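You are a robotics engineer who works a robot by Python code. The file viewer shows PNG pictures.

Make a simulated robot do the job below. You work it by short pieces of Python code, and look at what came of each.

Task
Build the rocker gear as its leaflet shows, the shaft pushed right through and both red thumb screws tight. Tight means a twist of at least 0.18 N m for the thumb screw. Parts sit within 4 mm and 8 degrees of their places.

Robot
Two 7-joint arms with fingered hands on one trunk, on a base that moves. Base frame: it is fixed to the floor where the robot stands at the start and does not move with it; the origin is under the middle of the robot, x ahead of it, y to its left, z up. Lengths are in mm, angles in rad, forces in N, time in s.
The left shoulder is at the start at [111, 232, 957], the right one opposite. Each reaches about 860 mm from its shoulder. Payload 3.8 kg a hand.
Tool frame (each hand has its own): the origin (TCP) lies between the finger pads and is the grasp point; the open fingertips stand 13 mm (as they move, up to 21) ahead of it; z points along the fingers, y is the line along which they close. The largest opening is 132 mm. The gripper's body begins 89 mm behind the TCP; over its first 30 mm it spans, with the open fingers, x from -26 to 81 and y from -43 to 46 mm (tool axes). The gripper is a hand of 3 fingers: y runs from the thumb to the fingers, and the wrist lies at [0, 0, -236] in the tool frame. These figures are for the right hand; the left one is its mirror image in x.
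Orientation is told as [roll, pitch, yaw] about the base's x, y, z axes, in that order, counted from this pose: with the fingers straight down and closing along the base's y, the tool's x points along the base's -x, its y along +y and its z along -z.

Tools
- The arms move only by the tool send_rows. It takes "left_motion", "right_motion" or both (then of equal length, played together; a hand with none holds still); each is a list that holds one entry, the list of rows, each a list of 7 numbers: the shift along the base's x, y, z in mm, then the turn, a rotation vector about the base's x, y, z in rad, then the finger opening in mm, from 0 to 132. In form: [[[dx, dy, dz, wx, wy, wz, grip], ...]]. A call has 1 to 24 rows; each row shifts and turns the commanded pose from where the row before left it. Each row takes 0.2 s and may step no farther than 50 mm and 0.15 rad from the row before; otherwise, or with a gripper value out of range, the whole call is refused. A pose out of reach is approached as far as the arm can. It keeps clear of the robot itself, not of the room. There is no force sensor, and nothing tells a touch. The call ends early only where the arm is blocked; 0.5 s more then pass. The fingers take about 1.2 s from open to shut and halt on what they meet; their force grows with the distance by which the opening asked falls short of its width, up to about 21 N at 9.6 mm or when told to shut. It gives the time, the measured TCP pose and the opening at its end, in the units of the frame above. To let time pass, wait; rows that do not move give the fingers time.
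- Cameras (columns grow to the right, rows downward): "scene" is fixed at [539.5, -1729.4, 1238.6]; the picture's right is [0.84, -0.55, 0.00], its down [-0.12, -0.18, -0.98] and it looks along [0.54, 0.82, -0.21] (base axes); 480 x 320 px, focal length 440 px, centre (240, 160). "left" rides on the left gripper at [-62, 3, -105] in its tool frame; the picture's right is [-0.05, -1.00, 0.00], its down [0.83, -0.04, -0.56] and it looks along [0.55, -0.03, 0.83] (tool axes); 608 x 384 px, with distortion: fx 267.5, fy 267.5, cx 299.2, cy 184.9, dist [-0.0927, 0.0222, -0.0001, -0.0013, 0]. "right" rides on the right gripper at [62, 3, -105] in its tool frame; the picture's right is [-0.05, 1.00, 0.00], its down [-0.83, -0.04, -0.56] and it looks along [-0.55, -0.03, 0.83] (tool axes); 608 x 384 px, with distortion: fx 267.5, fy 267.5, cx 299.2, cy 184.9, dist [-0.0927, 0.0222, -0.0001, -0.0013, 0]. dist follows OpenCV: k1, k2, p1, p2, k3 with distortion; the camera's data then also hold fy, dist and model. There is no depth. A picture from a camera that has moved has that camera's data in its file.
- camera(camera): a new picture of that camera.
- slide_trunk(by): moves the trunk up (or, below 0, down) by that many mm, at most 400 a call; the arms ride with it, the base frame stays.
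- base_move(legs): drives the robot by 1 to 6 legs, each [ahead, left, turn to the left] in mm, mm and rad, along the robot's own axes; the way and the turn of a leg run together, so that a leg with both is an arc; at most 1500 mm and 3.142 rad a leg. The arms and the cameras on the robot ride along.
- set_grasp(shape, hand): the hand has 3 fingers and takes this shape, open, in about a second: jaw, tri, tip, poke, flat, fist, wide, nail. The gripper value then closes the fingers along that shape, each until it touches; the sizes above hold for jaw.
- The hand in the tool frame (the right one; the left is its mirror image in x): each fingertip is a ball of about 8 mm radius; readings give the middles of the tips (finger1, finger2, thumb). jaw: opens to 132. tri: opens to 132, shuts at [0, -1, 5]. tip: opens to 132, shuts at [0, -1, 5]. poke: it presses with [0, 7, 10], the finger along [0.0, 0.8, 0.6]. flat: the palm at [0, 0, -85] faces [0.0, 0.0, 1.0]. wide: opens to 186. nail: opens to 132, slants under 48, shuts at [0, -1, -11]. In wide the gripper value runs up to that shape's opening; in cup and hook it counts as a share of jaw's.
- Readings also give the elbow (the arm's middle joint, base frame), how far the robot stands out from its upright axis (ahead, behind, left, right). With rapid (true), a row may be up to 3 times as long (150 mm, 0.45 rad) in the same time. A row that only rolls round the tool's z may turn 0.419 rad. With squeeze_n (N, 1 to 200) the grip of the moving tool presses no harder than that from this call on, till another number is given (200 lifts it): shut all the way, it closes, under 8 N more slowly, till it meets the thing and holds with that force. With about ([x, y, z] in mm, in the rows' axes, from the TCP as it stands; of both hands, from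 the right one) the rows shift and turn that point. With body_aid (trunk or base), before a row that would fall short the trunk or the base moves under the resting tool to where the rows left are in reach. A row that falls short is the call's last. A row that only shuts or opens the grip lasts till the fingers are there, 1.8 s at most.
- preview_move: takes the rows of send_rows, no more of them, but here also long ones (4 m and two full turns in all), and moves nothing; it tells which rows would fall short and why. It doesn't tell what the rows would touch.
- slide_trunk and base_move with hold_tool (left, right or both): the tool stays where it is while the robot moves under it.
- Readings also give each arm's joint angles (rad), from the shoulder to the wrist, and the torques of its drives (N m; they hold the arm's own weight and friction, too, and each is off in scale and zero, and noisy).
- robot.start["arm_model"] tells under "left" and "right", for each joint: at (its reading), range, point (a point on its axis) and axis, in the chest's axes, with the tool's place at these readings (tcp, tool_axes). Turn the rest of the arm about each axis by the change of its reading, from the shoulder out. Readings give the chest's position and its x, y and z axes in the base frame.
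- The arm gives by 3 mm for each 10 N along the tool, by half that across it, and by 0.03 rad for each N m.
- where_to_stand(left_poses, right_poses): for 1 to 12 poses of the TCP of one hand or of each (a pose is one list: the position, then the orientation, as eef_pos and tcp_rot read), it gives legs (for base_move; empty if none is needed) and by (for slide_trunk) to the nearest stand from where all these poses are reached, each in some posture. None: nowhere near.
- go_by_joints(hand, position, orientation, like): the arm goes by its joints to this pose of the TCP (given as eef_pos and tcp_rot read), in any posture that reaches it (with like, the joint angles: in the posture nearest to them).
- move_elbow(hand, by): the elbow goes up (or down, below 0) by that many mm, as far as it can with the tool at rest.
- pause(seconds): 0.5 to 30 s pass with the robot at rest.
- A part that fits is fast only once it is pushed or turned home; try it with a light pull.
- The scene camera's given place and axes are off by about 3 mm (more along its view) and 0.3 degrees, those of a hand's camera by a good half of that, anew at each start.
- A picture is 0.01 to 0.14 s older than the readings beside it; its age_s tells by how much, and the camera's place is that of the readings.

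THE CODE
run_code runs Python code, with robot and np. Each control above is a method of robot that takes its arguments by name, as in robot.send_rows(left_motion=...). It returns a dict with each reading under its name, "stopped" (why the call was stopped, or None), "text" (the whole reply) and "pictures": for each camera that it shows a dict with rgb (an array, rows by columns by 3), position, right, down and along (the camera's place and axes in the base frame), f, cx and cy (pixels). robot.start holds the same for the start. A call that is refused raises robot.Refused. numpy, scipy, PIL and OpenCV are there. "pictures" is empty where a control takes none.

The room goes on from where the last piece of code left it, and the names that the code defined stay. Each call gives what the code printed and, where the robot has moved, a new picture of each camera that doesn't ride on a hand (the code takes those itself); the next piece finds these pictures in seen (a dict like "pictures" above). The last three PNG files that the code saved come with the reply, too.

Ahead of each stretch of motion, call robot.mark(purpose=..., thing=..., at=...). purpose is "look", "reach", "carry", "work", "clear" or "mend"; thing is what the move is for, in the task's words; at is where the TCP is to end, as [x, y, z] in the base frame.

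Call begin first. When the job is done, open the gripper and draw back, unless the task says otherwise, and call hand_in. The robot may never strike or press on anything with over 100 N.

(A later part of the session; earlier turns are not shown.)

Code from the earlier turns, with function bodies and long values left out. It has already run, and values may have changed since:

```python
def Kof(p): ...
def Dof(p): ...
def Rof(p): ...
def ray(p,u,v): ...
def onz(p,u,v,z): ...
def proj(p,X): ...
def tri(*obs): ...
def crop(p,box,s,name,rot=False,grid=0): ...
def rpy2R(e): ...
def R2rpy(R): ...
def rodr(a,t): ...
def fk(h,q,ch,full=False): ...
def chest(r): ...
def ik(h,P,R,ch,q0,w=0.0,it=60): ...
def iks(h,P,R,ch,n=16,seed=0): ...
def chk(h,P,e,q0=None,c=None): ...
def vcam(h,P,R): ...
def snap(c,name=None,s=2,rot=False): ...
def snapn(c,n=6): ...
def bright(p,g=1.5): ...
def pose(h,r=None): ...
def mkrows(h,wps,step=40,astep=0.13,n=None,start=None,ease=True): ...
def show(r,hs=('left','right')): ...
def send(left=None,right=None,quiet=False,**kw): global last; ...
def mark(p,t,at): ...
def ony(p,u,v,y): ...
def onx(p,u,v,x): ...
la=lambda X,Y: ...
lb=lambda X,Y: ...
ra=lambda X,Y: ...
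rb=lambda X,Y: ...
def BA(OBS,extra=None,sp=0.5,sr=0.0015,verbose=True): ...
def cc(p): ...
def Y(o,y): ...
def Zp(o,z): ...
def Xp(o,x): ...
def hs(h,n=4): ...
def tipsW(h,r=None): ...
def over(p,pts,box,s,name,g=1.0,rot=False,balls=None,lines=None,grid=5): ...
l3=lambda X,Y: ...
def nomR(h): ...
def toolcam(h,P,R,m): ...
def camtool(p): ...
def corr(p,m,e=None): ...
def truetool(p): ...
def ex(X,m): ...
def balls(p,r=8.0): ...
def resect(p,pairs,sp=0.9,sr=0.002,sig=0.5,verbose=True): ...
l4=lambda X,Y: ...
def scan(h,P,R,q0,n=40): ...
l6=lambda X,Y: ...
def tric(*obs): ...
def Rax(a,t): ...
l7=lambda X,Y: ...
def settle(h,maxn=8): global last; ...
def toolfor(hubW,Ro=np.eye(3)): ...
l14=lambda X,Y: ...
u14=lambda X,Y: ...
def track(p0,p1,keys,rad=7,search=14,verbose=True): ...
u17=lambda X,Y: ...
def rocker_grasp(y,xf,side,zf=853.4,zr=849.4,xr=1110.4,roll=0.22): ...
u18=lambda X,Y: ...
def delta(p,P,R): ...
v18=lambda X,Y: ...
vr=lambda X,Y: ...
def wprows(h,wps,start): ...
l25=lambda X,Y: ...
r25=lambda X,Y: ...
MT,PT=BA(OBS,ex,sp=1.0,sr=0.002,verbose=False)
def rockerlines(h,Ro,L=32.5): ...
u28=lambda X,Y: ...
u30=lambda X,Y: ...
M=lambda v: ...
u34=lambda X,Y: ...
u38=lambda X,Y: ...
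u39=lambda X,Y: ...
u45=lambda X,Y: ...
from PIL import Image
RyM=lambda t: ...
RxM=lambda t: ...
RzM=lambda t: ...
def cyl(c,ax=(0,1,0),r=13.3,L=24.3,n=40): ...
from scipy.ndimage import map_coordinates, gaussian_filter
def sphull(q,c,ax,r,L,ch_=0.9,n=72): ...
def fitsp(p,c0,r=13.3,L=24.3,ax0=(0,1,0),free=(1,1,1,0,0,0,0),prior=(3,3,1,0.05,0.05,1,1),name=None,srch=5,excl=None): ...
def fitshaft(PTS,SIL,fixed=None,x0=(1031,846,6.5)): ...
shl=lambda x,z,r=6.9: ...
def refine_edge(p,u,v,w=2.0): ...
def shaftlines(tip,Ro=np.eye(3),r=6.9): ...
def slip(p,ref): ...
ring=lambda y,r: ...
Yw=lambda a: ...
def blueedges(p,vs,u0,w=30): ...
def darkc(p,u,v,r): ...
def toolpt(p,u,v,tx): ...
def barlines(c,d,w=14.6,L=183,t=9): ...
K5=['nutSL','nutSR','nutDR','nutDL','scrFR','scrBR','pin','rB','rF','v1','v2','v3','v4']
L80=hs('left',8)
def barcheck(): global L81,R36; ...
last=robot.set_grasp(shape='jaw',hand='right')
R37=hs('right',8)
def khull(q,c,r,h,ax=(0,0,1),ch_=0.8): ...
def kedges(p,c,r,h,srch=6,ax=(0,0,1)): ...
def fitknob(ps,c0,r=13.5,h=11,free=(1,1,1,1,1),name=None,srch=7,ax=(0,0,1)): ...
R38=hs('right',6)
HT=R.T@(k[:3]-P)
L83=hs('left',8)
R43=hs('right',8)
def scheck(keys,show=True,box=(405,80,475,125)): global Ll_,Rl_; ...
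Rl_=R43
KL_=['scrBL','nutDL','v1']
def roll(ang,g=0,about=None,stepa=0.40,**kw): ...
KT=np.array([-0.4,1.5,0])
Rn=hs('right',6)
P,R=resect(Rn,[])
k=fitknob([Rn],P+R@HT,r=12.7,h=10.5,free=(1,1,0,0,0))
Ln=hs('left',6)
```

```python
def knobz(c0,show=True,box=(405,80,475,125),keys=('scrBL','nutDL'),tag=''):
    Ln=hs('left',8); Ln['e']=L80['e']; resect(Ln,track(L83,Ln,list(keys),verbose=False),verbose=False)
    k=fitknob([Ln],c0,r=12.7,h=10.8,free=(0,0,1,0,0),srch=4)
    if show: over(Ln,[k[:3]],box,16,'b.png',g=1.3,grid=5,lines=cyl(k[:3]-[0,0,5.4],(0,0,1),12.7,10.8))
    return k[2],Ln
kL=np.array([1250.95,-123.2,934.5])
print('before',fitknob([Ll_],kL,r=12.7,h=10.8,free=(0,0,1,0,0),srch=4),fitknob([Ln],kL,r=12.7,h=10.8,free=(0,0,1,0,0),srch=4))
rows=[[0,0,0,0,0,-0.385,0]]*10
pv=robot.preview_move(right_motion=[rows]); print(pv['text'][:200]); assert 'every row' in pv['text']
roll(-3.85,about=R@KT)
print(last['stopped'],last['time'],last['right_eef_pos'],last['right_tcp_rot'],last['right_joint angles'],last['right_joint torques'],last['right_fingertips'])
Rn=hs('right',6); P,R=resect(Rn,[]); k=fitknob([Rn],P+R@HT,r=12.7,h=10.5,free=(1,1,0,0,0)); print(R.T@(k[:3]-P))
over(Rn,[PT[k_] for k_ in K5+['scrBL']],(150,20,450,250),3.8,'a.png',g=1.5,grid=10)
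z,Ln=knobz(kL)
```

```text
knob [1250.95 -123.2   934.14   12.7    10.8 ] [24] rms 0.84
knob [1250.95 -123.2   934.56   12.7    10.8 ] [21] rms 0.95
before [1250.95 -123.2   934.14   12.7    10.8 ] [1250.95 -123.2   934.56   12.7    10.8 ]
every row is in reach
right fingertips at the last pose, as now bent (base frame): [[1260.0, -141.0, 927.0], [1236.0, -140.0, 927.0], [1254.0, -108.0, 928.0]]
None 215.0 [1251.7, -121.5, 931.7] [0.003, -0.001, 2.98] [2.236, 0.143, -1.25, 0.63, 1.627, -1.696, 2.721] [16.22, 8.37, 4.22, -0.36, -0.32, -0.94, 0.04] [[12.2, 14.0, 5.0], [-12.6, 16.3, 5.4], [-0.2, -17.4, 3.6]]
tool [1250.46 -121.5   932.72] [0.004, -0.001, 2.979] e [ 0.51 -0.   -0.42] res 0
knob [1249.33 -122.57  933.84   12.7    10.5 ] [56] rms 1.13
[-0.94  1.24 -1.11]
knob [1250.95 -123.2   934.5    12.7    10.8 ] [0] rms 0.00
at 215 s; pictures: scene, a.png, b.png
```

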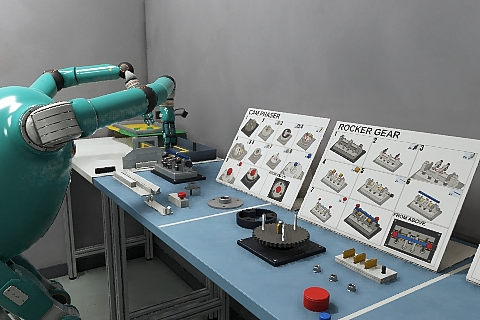

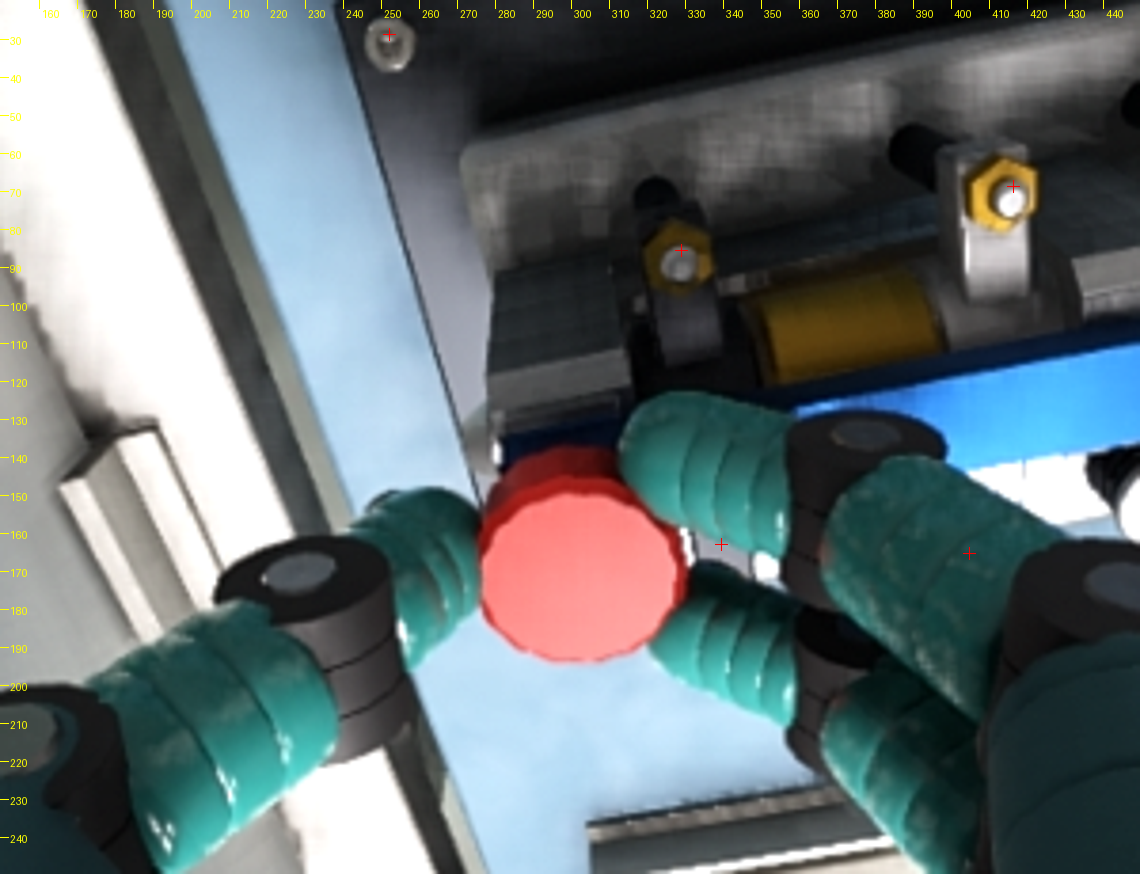

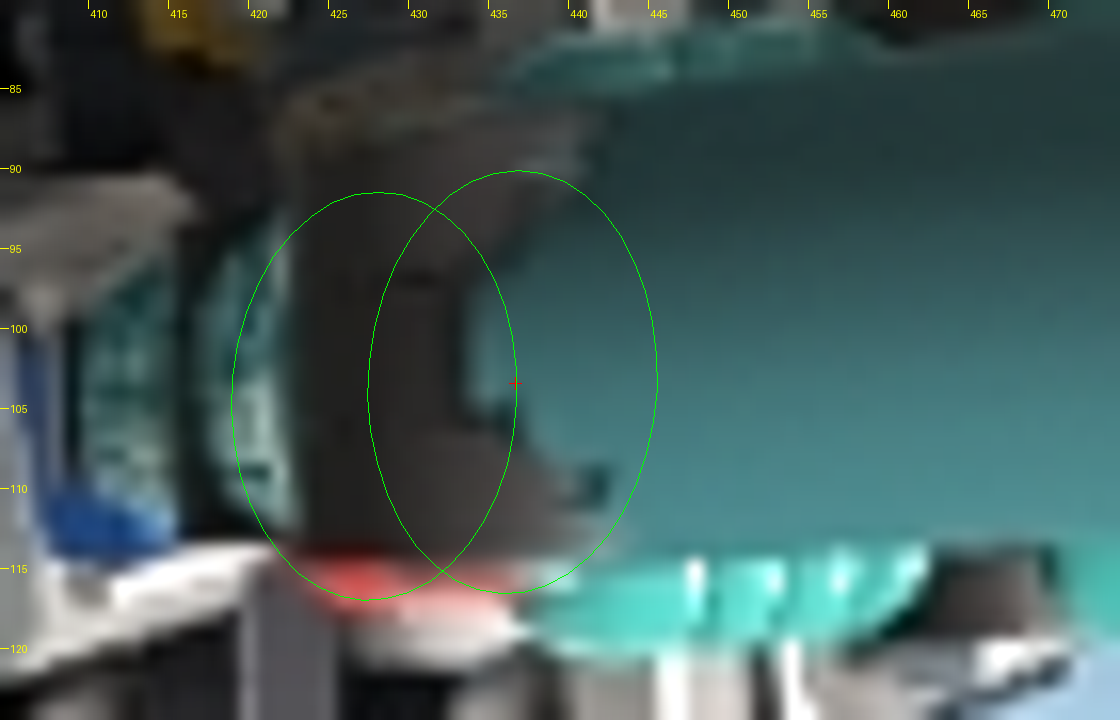

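```python
P,R=resect(Rn,[(PT['scrBL'],(252.4,31.8)),(PT['nutDL'],(328.4,89.2)),(PT['nutSL'],(416.3,72.9))]); k=fitknob([Rn],kL,r=12.7,h=10.8,free=(0,0,1,0,0)); print(R.T@(k[:3]-P))
send(right=[[0,0,0,0,0,0,34]],quiet=True); print(last['right_width'],last['right_eef_pos'])
roll(5.5,g=34,about=R@KT)
print(last['stopped'],last['time'],last['right_eef_pos'],last['right_tcp_rot'],last['right_joint angles'],last['right_joint torques'],last['right_fingertips'])
Rn=hs('right',6); resect(Rn,[],verbose=False); P,R=resect(Rn,track(Rl_,Rn,KL_))
z,Ln=knobz(kL-[0,0,2])
k=fitknob([Rn],[kL[0],kL[1],z],r=12.7,h=10.8,free=(1,1,0,0,0)); print('knob-TCP',k[:3]-P,'tool',R.T@(k[:3]-P))
k2_=fitknob([Rn,Ln],[kL[0],kL[1],z],r=12.7,h=10.8,free=(1,1,1,0,0))
over(Rn,[PT[k_] for k_ in K5+['scrBL']],(150,20,450,250),3.8,'a.png',g=1.5,grid=10,balls=balls(Rn))
```

```text
tool [1251.9  -122.1   932.21] [0.004, -0.0, 2.979] e [ 1.95 -0.61 -0.93] res 0.38653303100039693
knob [1250.95 -123.2   933.97   12.7    10.8 ] [56] rms 0.98
[-0.76  1.24 -1.75]
34.3 [1251.8, -123.3, 931.1]
None 219.4 [1251.6, -123.9, 931.8] [0.009, 0.001, 2.199] [2.211, 0.133, -1.178, 0.62, 1.555, -1.724, -2.789] [18.26, 7.19, 5.92, 0.31, -0.08, -0.16, 0.02] [[11.3, 24.7, 5.5], [-12.5, 23.8, 4.9], [0.3, -26.1, 4.0]]
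tracked [('scrBL', [2.4, 0.7]), ('nutDL', [2.6, 1.0])]
tool [1251.51 -123.62  932.97] [0.007, 0.002, 2.2] e [ 1.91  0.19 -0.13] res 0.4546914534113853
knob [1250.95 -123.2   933.23   12.7    10.8 ] [36] rms 0.70
knob [1249.69 -122.47  933.23   12.7    10.8 ] [89] rms 0.99
knob-TCP [-1.82  1.15  0.26] tool [-2.    0.79 -0.25]
knob [1250.27 -123.2   934.75   12.7    10.8 ] [90, 35] rms 0.85
at 219 s; pictures: scene, b.png, a.png
```

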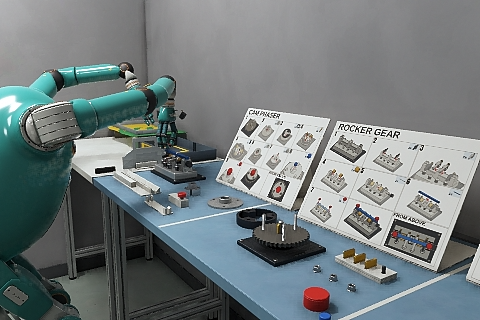

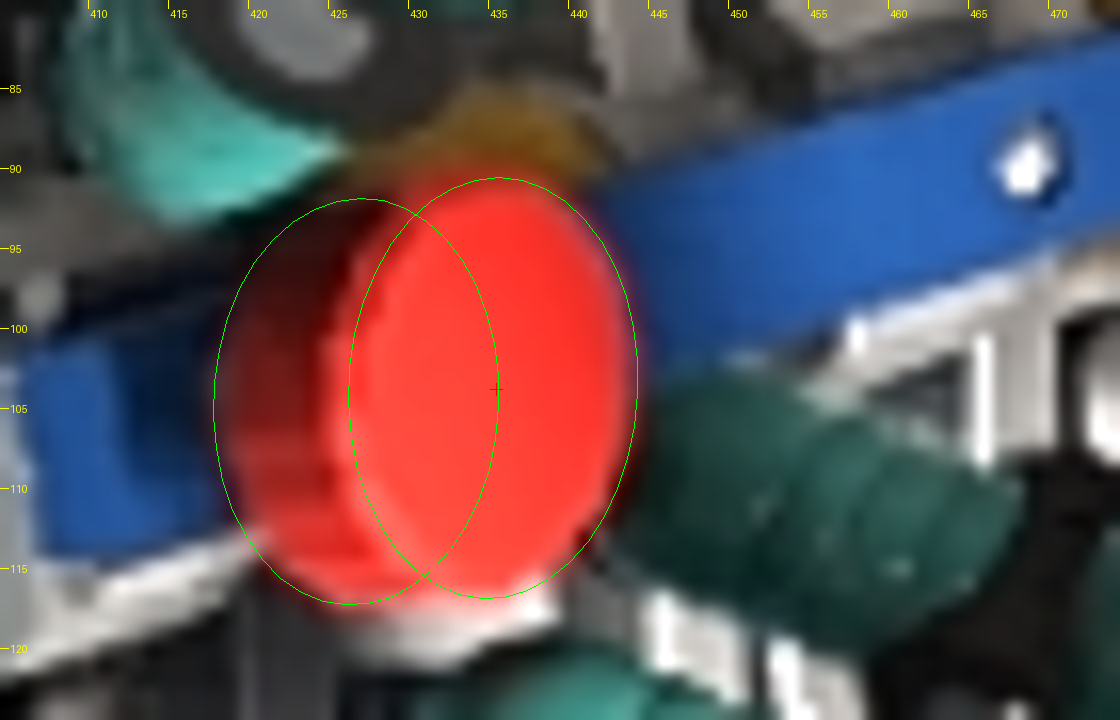

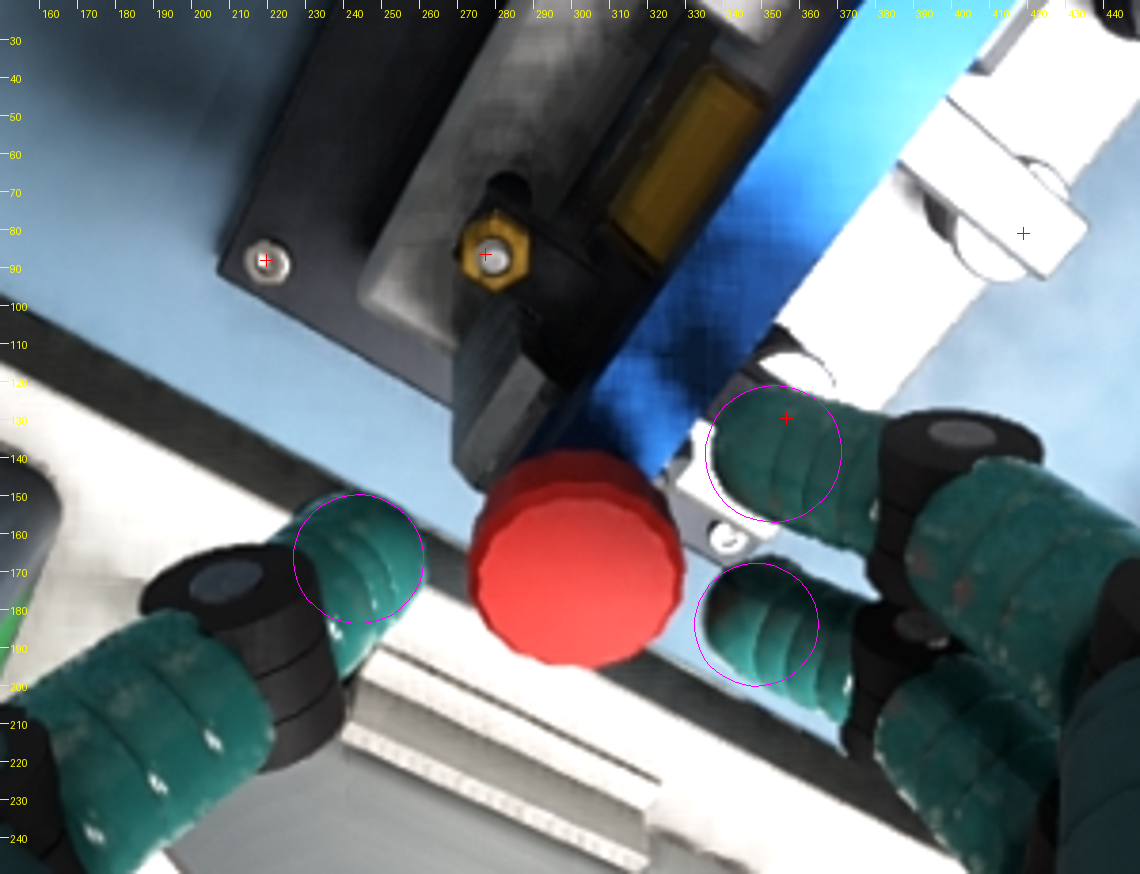

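```python
print('block top',tric((R37,336.3,122.9),(R38,340.3,148.6)),tric((R37,213.4,31),(R38,182.2,35.6)))
KT=np.array([0,1.0,0]); STK=5.5
def stroke(dz,dxy=(0,0),sq=9,rew=True):
    send(right=[[dxy[0],dxy[1],dz,0,0,0,24]],quiet=True) if (dz or any(dxy)) else None
    send(right=[[0,0,0,0,0,0,0]],quiet=True,squeeze_n=sq); w=last['right_width']
    roll(-STK,about=pose('right')[1]@KT); tq=last['right_joint torques']; print('t',last['time'],'w',w,'stop',last['stopped'],'z',last['right_eef_pos'],'tq7',tq[6],'tq1',tq[0],last['right_fingertips'])
    if rew and abs(tq[6])<0.1 and not last['stopped']:
        send(right=[[0,0,0,0,0,0,30]],quiet=True); roll(STK,g=30,about=pose('right')[1]@KT); return True
    return False
mark('work','thumb screw',[1251,-123,930])
ok=stroke(-0.8,(-0.5,0.7))
z,Ln=knobz(kL-[0,0,2]); Rn=hs('right',6); P,R=resect(Rn,[]); k=fitknob([Rn],P+R@[0,1,-1.2],r=12.7,h=10.8,free=(1,1,0,0,0)); print('tool',R.T@(k[:3]-P))
over(Rn,None,(150,20,450,250),3.8,'a.png',g=1.5,grid=10,balls=balls(Rn))
```

```text
block top (array([1088.93, -483.13,  838.1 ]), [0.7, 0.7]) (array([1090.6 , -578.51,  832.1 ]), [0.3, 0.3])
t 224.3 w 18.0 stop None z [1251.5, -120.7, 930.9] tq7 -0.02 tq1 19.1 [[11.6, 15.6, 5.9], [-12.6, 17.0, 6.5], [-0.2, -18.2, 4.1]]
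knob [1250.95 -123.2   932.51   12.7    10.8 ] [33] rms 0.61
tool [1251.51 -122.18  931.73] [0.005, 0.002, 2.199] e [-0.09  0.32 -0.55] res 0
knob [1250.27 -123.21  932.94   12.7    10.8 ] [90] rms 0.81
tool [ 0.11  1.61 -1.2 ]
at 229 s; pictures: scene, b.png, a.png
```

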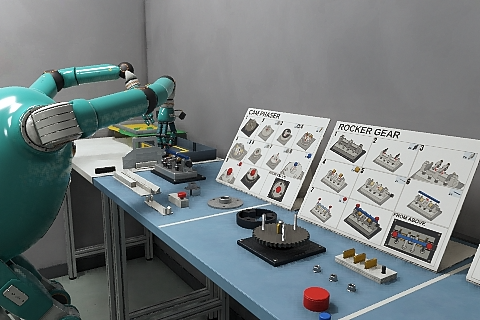

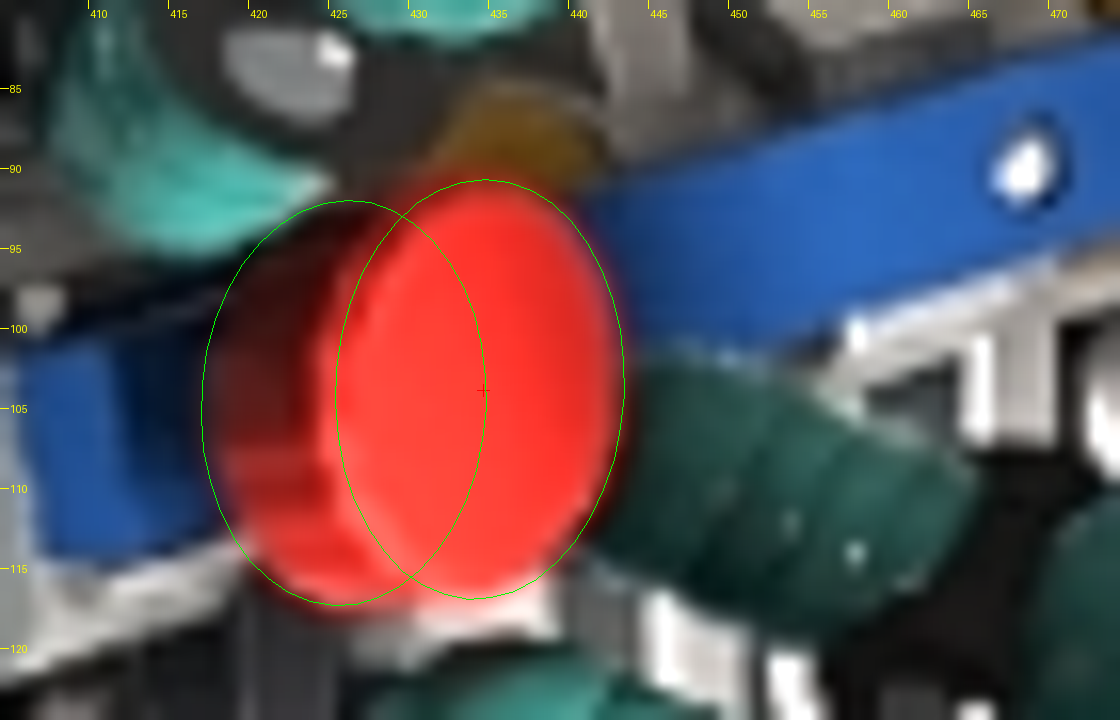

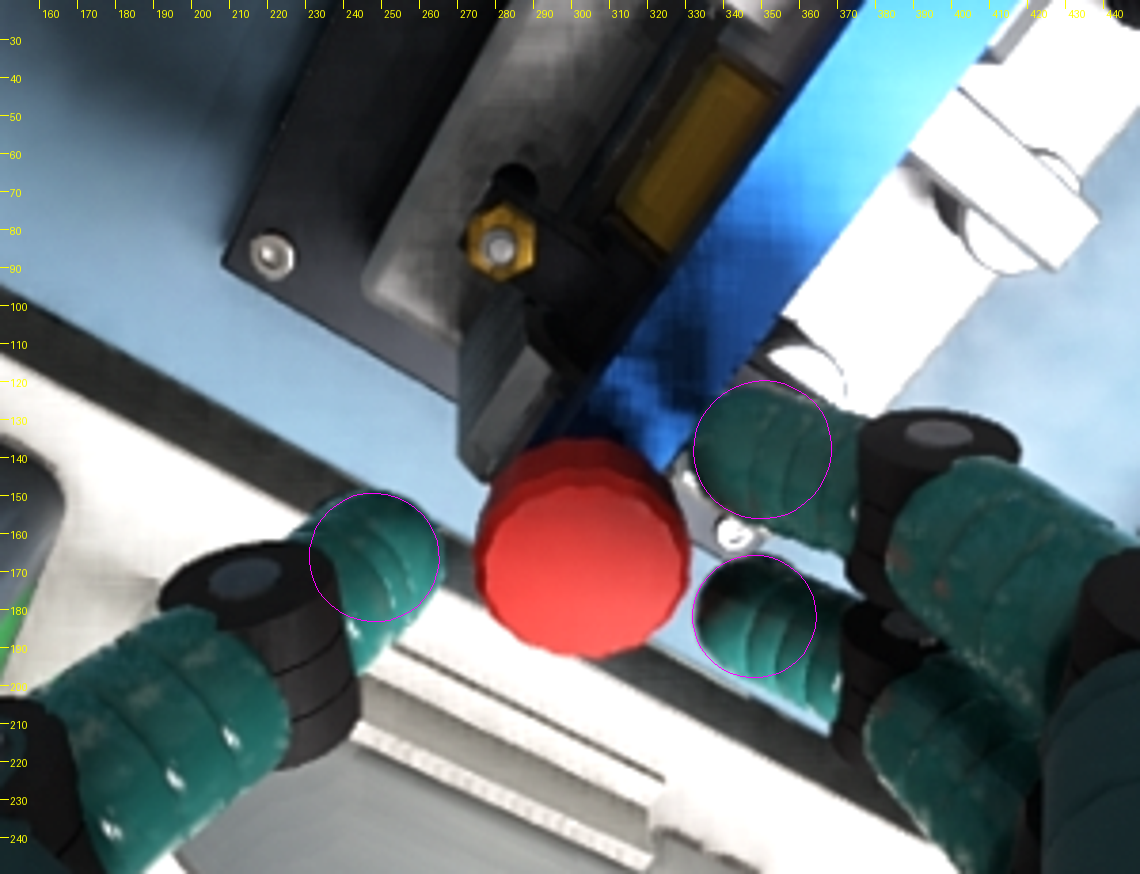

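```python
zprev=z
for i in range(3):
    ok=stroke(-0.8)
    if not ok: break
    z,Ln=knobz([kL[0],kL[1],zprev-0.8]); print('   drop',round(zprev-z,2))
    if zprev-z<0.35: break
    zprev=z
Rn=hs('right',6); P,R=resect(Rn,[]); k=fitknob([Rn],P+R@[0,1,-1.2],r=12.7,h=10.8,free=(1,1,0,0,0)); print('tool',R.T@(k[:3]-P))
over(Rn,None,(150,20,450,250),3.8,'a.png',g=1.5,grid=10,balls=balls(Rn))
```

```text
t 233.5 w 18.1 stop None z [1249.4, -120.8, 928.9] tq7 0.03 tq1 18.76 [[12.5, 16.3, 4.7], [-12.1, 17.7, 5.6], [-0.7, -18.1, 5.1]]
knob [1250.95 -123.2   931.9    12.7    10.8 ] [34] rms 0.66
   drop 0.61
t 242.8 w 17.8 stop None z [1250.6, -121.9, 930.0] tq7 0.02 tq1 17.45 [[12.1, 15.2, 5.5], [-12.5, 16.4, 5.2], [-0.3, -18.5, 4.7]]
knob [1250.95 -123.2   930.72   12.7    10.8 ] [34] rms 0.75
   drop 1.18
t 252.8 w 17.1 stop None z [1252.2, -121.9, 927.6] tq7 0.03 tq1 17.77 [[11.8, 12.7, 4.6], [-11.5, 17.9, 6.4], [0.0, -17.7, 3.3]]
knob [1250.95 -123.2   930.48   12.7    10.8 ] [33] rms 0.70
   drop 0.24
tool [1251.32 -122.8   929.23] [0.006, 0.0, 2.201] e [ 0.03  0.04 -0.34] res 0
knob [1249.34 -122.81  930.43   12.7    10.8 ] [90] rms 0.86
tool [-1.16  1.62 -1.2 ]
at 257 s; pictures: scene, b.png, a.png
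```

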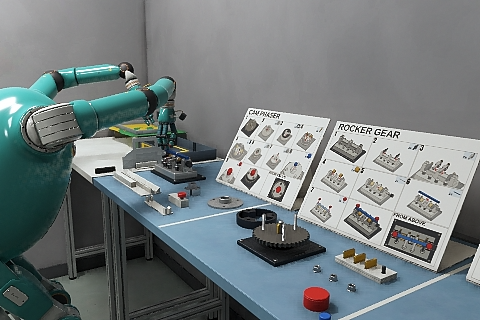

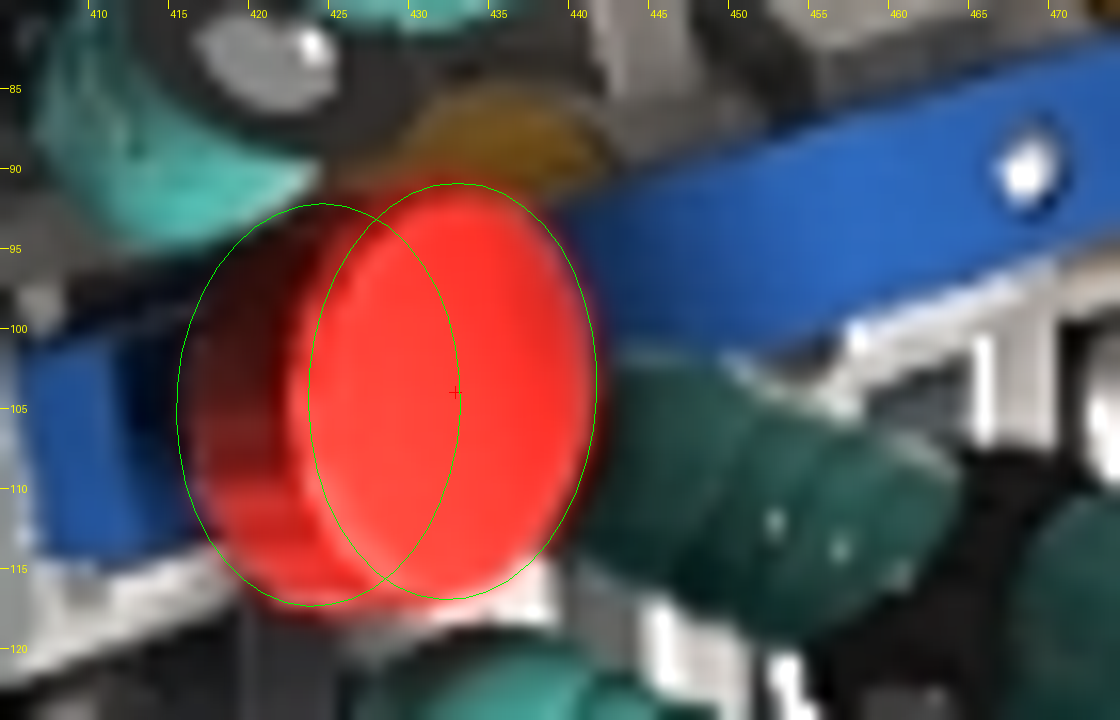

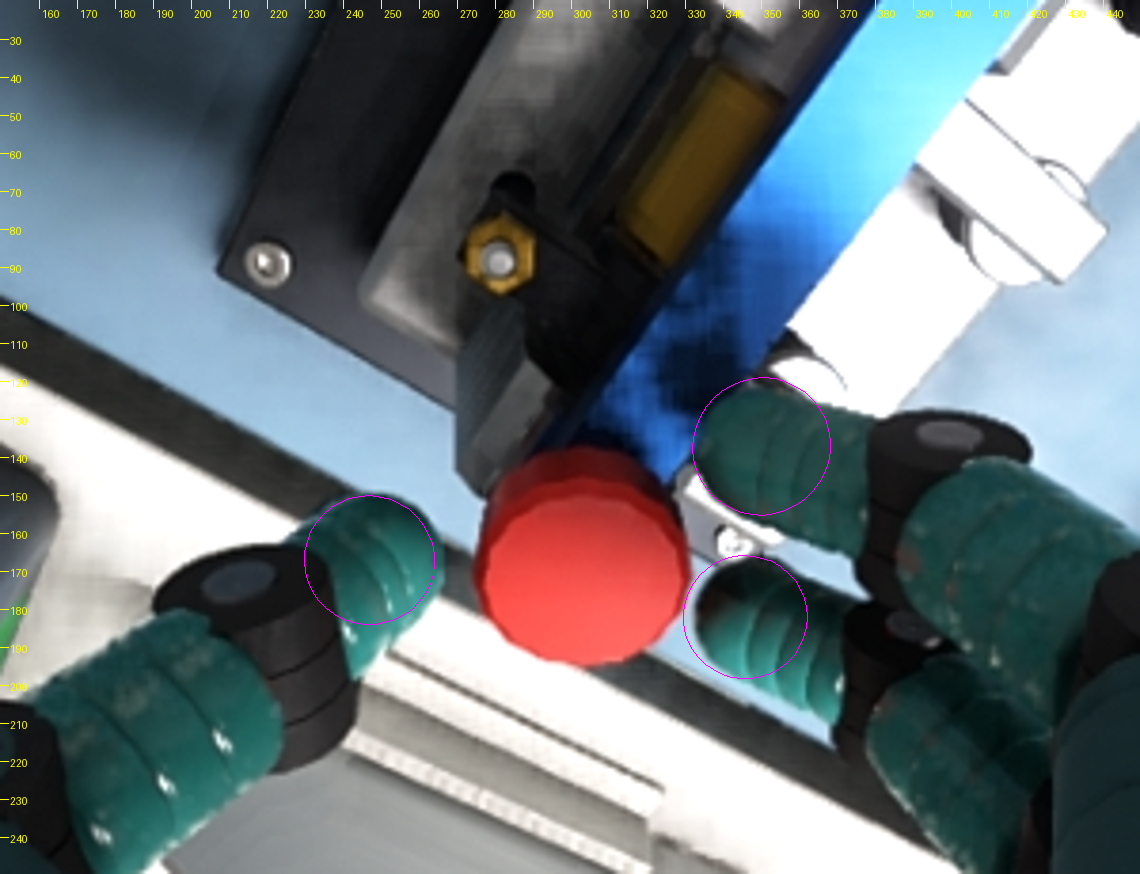

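```python
def tq7(n=2):
    global last
    v=[last['right_joint torques'][6]]
    for i in range(n): last=robot.pause(seconds=0.5); v.append(last['right_joint torques'][6])
    return v
def facet(p,zt):
    k=fitknob([p],[*(truetool(p)[0]+truetool(p)[1]@[0,1,0])[:2],zt],r=12.7,h=10.8,free=(1,1,0,0,0))
    a=np.linspace(0,2*np.pi,720,endpoint=False); rr=np.arange(9.5,13.6,0.1); q=cc(p)
    X=k[:3]+np.stack([np.outer(rr,np.cos(a)),np.outer(rr,np.sin(a)),np.zeros((len(rr),720))],-1).reshape(-1,3); uv=proj(q,X)-.5
    im=p['rgb'].astype(float); V=np.stack([map_coordinates(im[...,c_],[uv[:,1],uv[:,0]],order=3).reshape(len(rr),720) for c_ in range(3)],-1)
    return k,V
send(right=[[-0.4,0.6,0.3,0,0,0,24]],quiet=True); send(right=[[0,0,0,0,0,0,0]],quiet=True,squeeze_n=200); print(last['right_width'],last['right_fingertips'],tq7(1))
TP=[]
for i in range(4):
    Rn=hs('right',5); resect(Rn,[],verbose=False); TP.append(Rn)
    roll(-0.2,about=pose('right')[1]@KT); v=tq7(1); print(last['time'],last['right_tcp_rot'][2],last['right_joint angles'][6],v,last['right_fingertips'])
    if np.mean(v)>0.24: break
Rn=hs('right',5); resect(Rn,[],verbose=False); TP.append(Rn)
Image.fromarray(np.hstack([bright(p,1.3)['rgb'][115:215,255:355] for p in (TP[0],TP[-1])])).resize((1200,600),Image.BICUBIC).save('a.png')
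Vs=[facet(p,930.5)[1] for p in TP]
Image.fromarray(np.clip(np.vstack(Vs),0,255).astype(np.uint8)).resize((1440,len(Vs)*41*3),Image.BICUBIC).save('b.png')
```

```text
19.5 [[11.5, 16.9, 4.8], [-12.3, 16.2, 5.4], [0.1, -17.4, 2.3]] [-0.03, 0.02]
261.3 2.006 -2.59 [0.14, 0.12] [[12.1, 16.6, 4.9], [-12.3, 16.2, 5.4], [0.1, -17.4, 2.3]]
262.3 1.808 -2.391 [0.18, 0.14] [[12.1, 16.6, 4.9], [-12.6, 17.5, 4.1], [0.1, -17.4, 2.3]]
263.4 1.605 -2.175 [0.23, 0.21] [[11.6, 14.9, 4.0], [-12.6, 17.5, 4.1], [0.1, -17.4, 2.3]]
264.5 1.408 -1.981 [0.31, 0.32] [[12.9, 15.0, 4.9], [-12.6, 17.5, 4.1], [0.1, -17.4, 2.3]]
knob [1249.68 -123.49  930.5    12.7    10.8 ] [59] rms 0.98
knob [1250.4  -123.05  930.5    12.7    10.8 ] [57] rms 0.78
knob [1249.22 -122.74  930.5    12.7    10.8 ] [57] rms 0.95
knob [1249.17 -123.7   930.5    12.7    10.8 ] [59] rms 0.71
knob [1248.99 -122.98  930.5    12.7    10.8 ] [55] rms 0.73
at 264 s; pictures: scene, a.png, b.png
```

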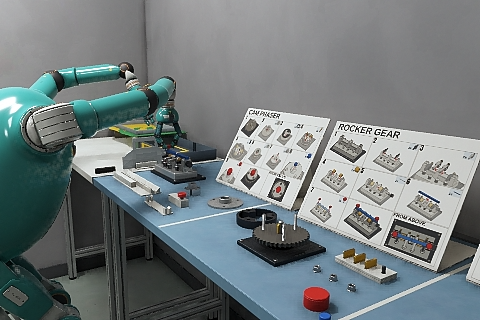

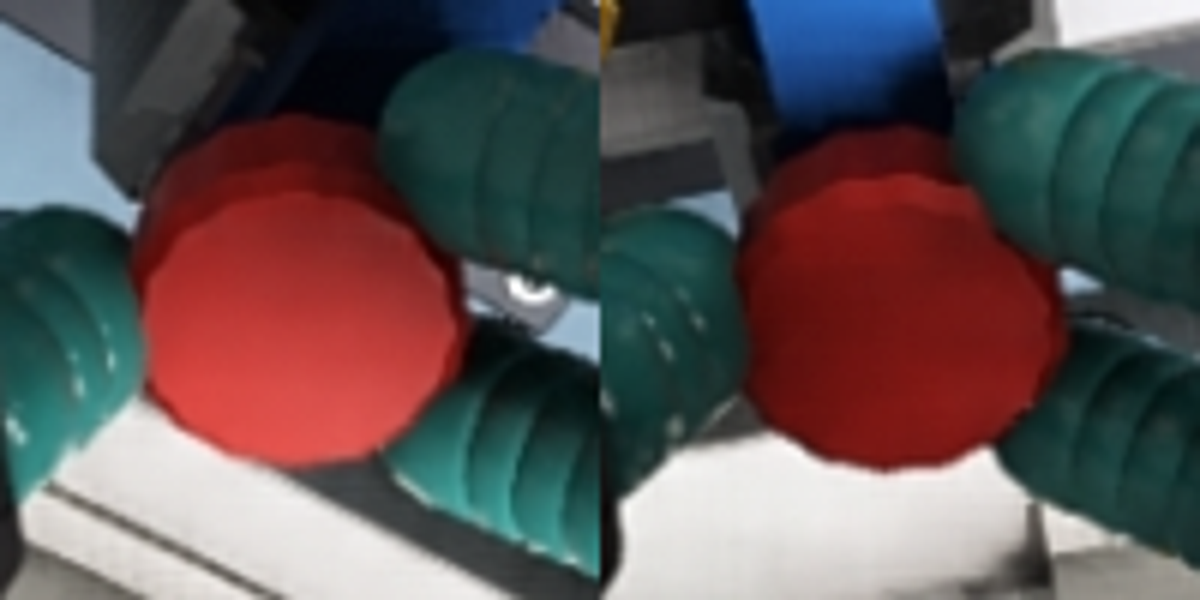

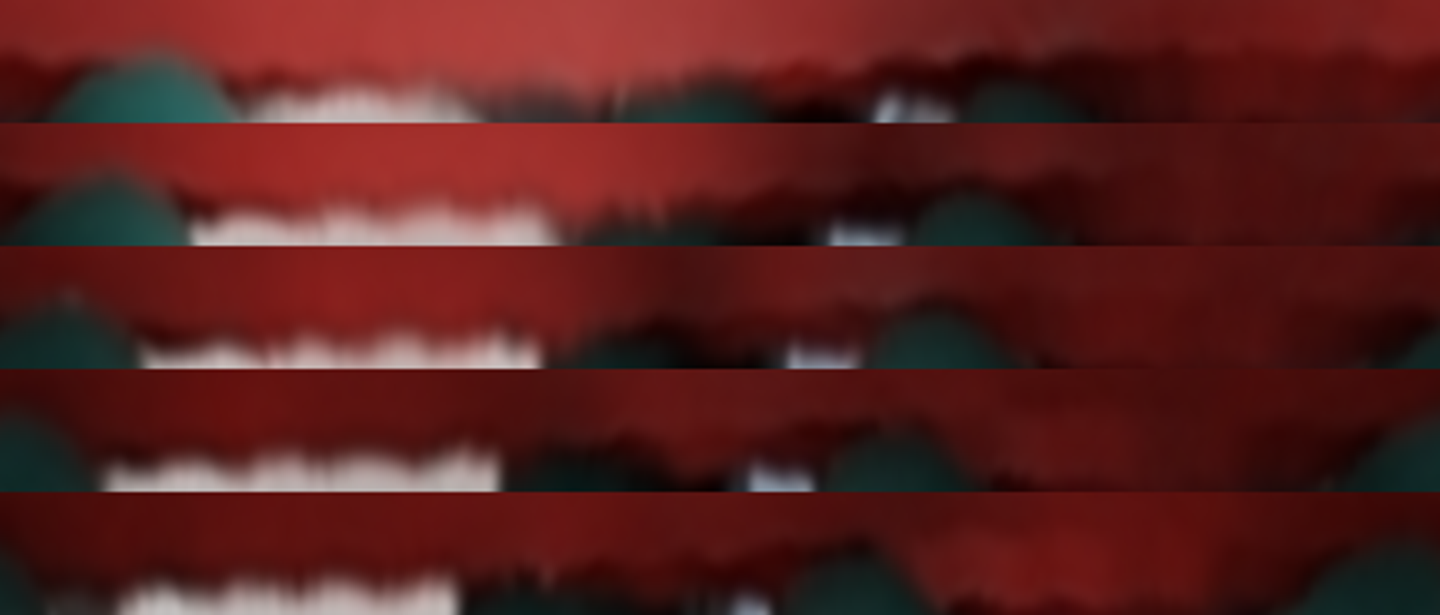

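```python
P,R=truetool(TP[-1])
mark('clear','thumb screw',[1251,-123,960])
send(right=[[0,0,0,0,0,0,36]],quiet=True); print(last['right_width'],last['right_joint torques'][6])
YK=1.5; Pk=np.array([1100.4,-556.4,862.0])
rows=mkrows('right',[(P+[0,0,24],R,40,12),((1228,-175,968),Yw(YK),42,30),((1150,-430,950),None,42),((1103,-548,905),None,42,32),(Pk+[0,0,22],None,40,18),(Pk+[0,0,6],None,38,10)],start=(P,R),step=46)
pv=robot.preview_move(right_motion=[rows]); print(len(rows),pv['text'][:200]); assert 'every row' in pv['text']
mark('reach','thumb screw',Pk.round().tolist())
send(right=rows)
R44=hs('right',6); P,R=resect(R44,[])
k=fitknob([R44],(Pk[0],Pk[1],863.4),r=12.7,h=10.6,free=(1,1,0,1,0),srch=9); print('rel',k[:3]-P)
over(R44,[PT['hub']],(150,20,470,300),3.6,'a.png',g=1.3,grid=10,balls=balls(R44),lines=cyl(k[:3]-[0,0,5.5],(0,0,1),12.7,11))
z,L85=knobz([kL[0],kL[1],930.3],box=(380,55,530,135)); over(L85,[PT['bR']],(380,50,530,145),8,'b.png',grid=10)
```

```text
35.8 0.0
18 every row is in reach
right fingertips at the last pose, as now bent (base frame): [[1074.0, -565.0, 862.0], [1077.0, -541.0, 861.0], [1128.0, -557.0, 863.0]]
t 269.7 stopped None
  right [1100.7, -554.1, 868.2] [0.001, -0.002, 1.487] w 38.7 q [1.548, 1.653, -1.03, 2.199, 1.702, -1.477, -2.091] 
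     tips [[12.0, 28.1, 4.9], [-12.5, 28.4, 5.2], [-0.2, -29.2, 4.2]] tq [7.93, 9.56, 8.41, -0.43, -0.09, 0.06, -0.03]
tool [1100.52 -555.2   869.15] [0.003, -0.001, 1.487] e [ 0.08  0.45 -0.39] res 0
knob [1100.61 -556.7   863.4    12.81   10.6 ] [87] rms 0.34
rel [ 0.09 -1.5  -5.75]
knob [1250.95 -123.2   930.64   12.7    10.8 ] [42] rms 0.68
at 270 s; pictures: scene, a.png, b.png
```

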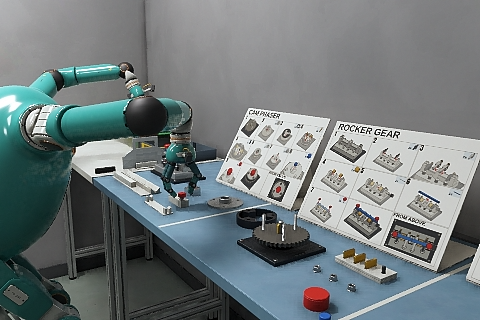

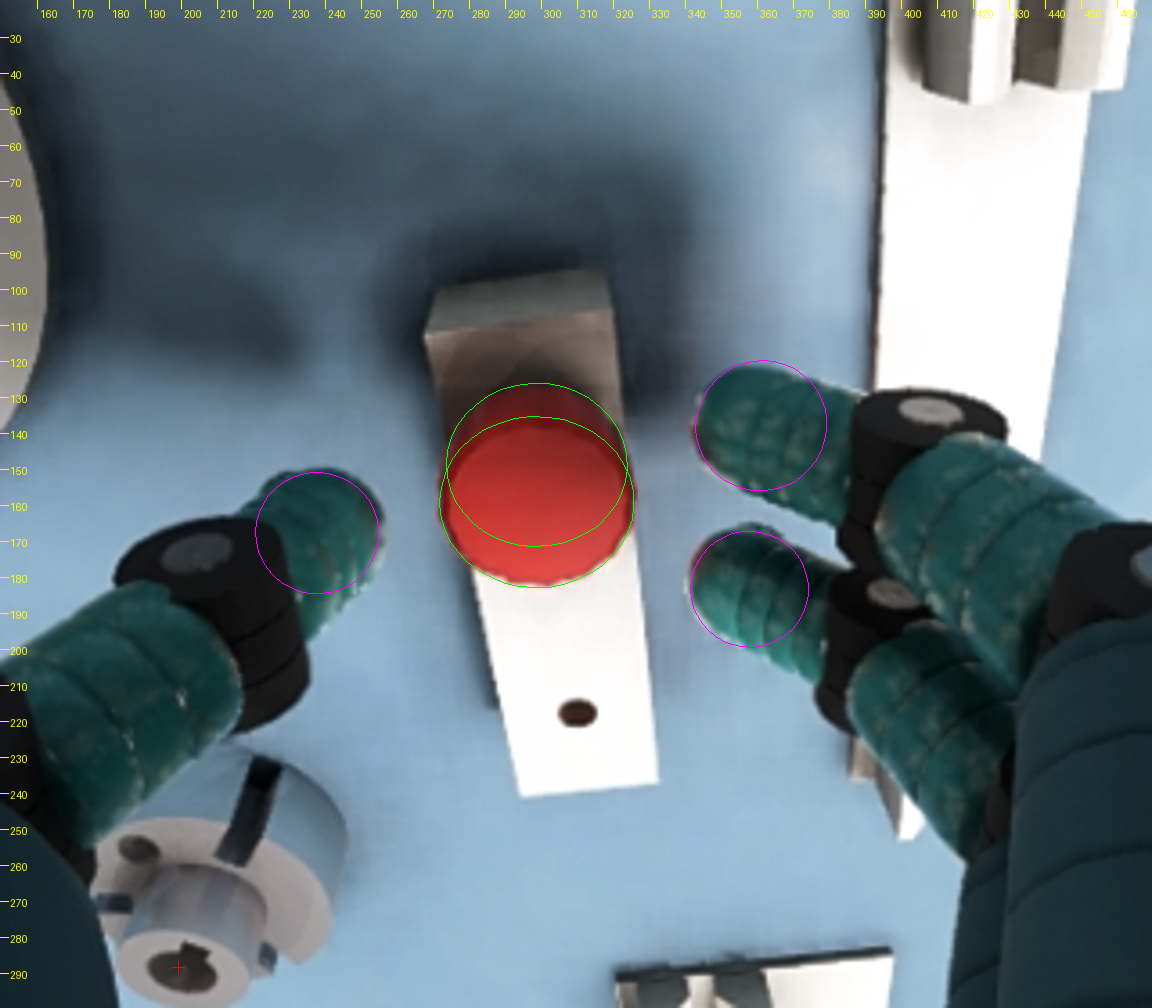

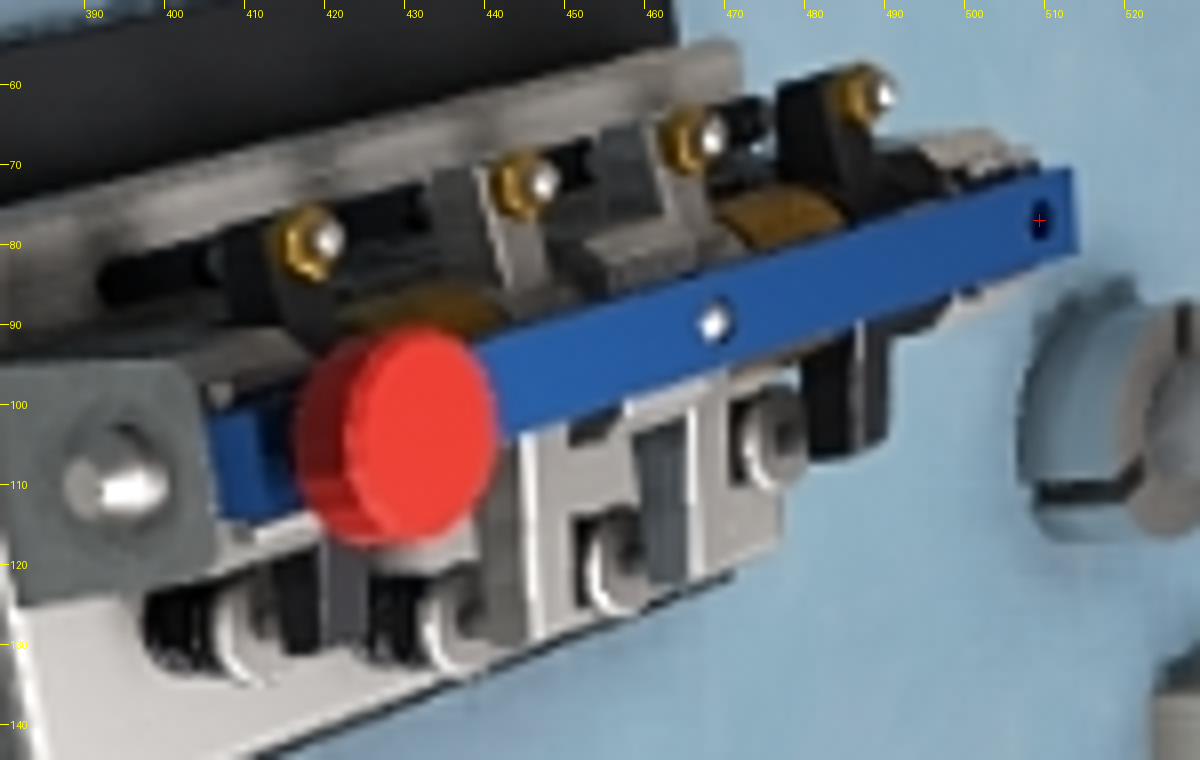

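```python
he=darkc(R44,310.6,218,8); bt=Y((R44,*he),k[1]+52.1); print('block top',bt,'knob+collar',863.4-bt[2],'expected seated top',912.8+863.4-bt[2])
send(right=[[0.3,-1.0,-4.5,0,0,0,33],[0,0,-2.3,0,0,0,30]],quiet=True)
R45=hs('right',4); P,R=resect(R45,[]); k=fitknob([R45],(k[0],k[1],863.4),r=12.7,h=10.5,free=(1,1,0,1,0)); print('rel',k[:3]-P,'tool',R.T@(k[:3]-P))
if np.linalg.norm((k[:3]-P)[:2])<1.8 and -0.8<k[2]-P[2]<2.6:
    send(right=[[0,0,0,0,0,0,0]],squeeze_n=12); settle('right')
    R46=hs('right',6); P,R=resect(R46,[]); k=fitknob([R46],(k[0],k[1],863.4),r=12.7,h=10.5,free=(1,1,0,0,0)); print('tool',R.T@(k[:3]-P))
    HT=R.T@(k[:3]-P); RT=R.T.copy(); P0=P.copy()
    Y0=2.25; Rg=Yw(Y0); Pg=np.array([1251.0,-287.3,958])-Rg@HT
    mark('carry','thumb screw',Pg.round().tolist())
    send(right=[[0,0,5,0,0,0,0],[0,0,10,0,0,0,0],[0,0,14,0,0,0,0]],quiet=True); print(last['right_width'],last['right_fingertips'])
    R47=hs('right',2); P,R=resect(R47,[]); k=fitknob([R47],P+R@HT,r=12.7,h=10.5,free=(1,1,0,1,0)); print(k[:3]-(P+R@HT))
    rows=mkrows('right',[((1105,-548,925),None,0,24),((1165,-440,968),Yw(1.8),0),((1232,-320,972),Yw(2.18),0),(Pg+[-3,-5,9],Rg,0,22),(Pg,Rg,0,11)],start=(P0+[0,0,29],R),step=42,astep=0.145)
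    pv=robot.preview_move(right_motion=[rows]); print(pv['text'][:200])
    if 'every row' in pv['text'] and 15<last['right_width']<20 and np.linalg.norm(k[:3]-(P+R@HT))<2: send(right=rows)
R48=hs('right',8); P,R=resect(R48,[]); c=P+R@HT; print('knob',c)
over(R48,[PT[k_] for k_ in K5+['bR']],(130,0,470,260),3.5,'a.png',g=1.3,grid=10)
L86=hs('left',8); L86['e']=L80['e']; resect(L86,track(L85,L86,['scrBL','nutDL','nutSL','nutSR']))
over(L86,[PT['bR']]+[c-[0,0,d] for d in (0,36.5)],(485,50,565,105),14,'b.png',g=1.2,grid=5)
```

```text
block top [1100.36 -504.6   844.78] knob+collar 18.623605745528266 expected seated top 931.4236057455281
tool [1100.98 -555.87  860.87] [0.003, -0.001, 1.486] e [ 0.34  0.11 -0.36] res 0
knob [1099.   -556.8   863.4    12.79   10.5 ] [80] rms 0.70
rel [-1.99 -0.93  2.53] tool [ 1.09  1.91 -2.52]
tool [1100.98 -555.87  860.87] [0.003, -0.001, 1.486] e [ 0.34  0.11 -0.36] res 0
knob [1099.13 -555.59  861.98]
tracked [('scrBL', [-0.3, -0.6]), ('nutDL', [-0.1, -0.7]), ('nutSL', [-0.1, -0.8]), ('nutSR', [-0.1, -0.7])]
tool [1255.63   61.7  1015.8 ] [-0.393, -0.386, -0.174] e [-0.55  0.27  0.65] res 0.11339136323806542
at 270 s; pictures: scene, a.png, b.png
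```

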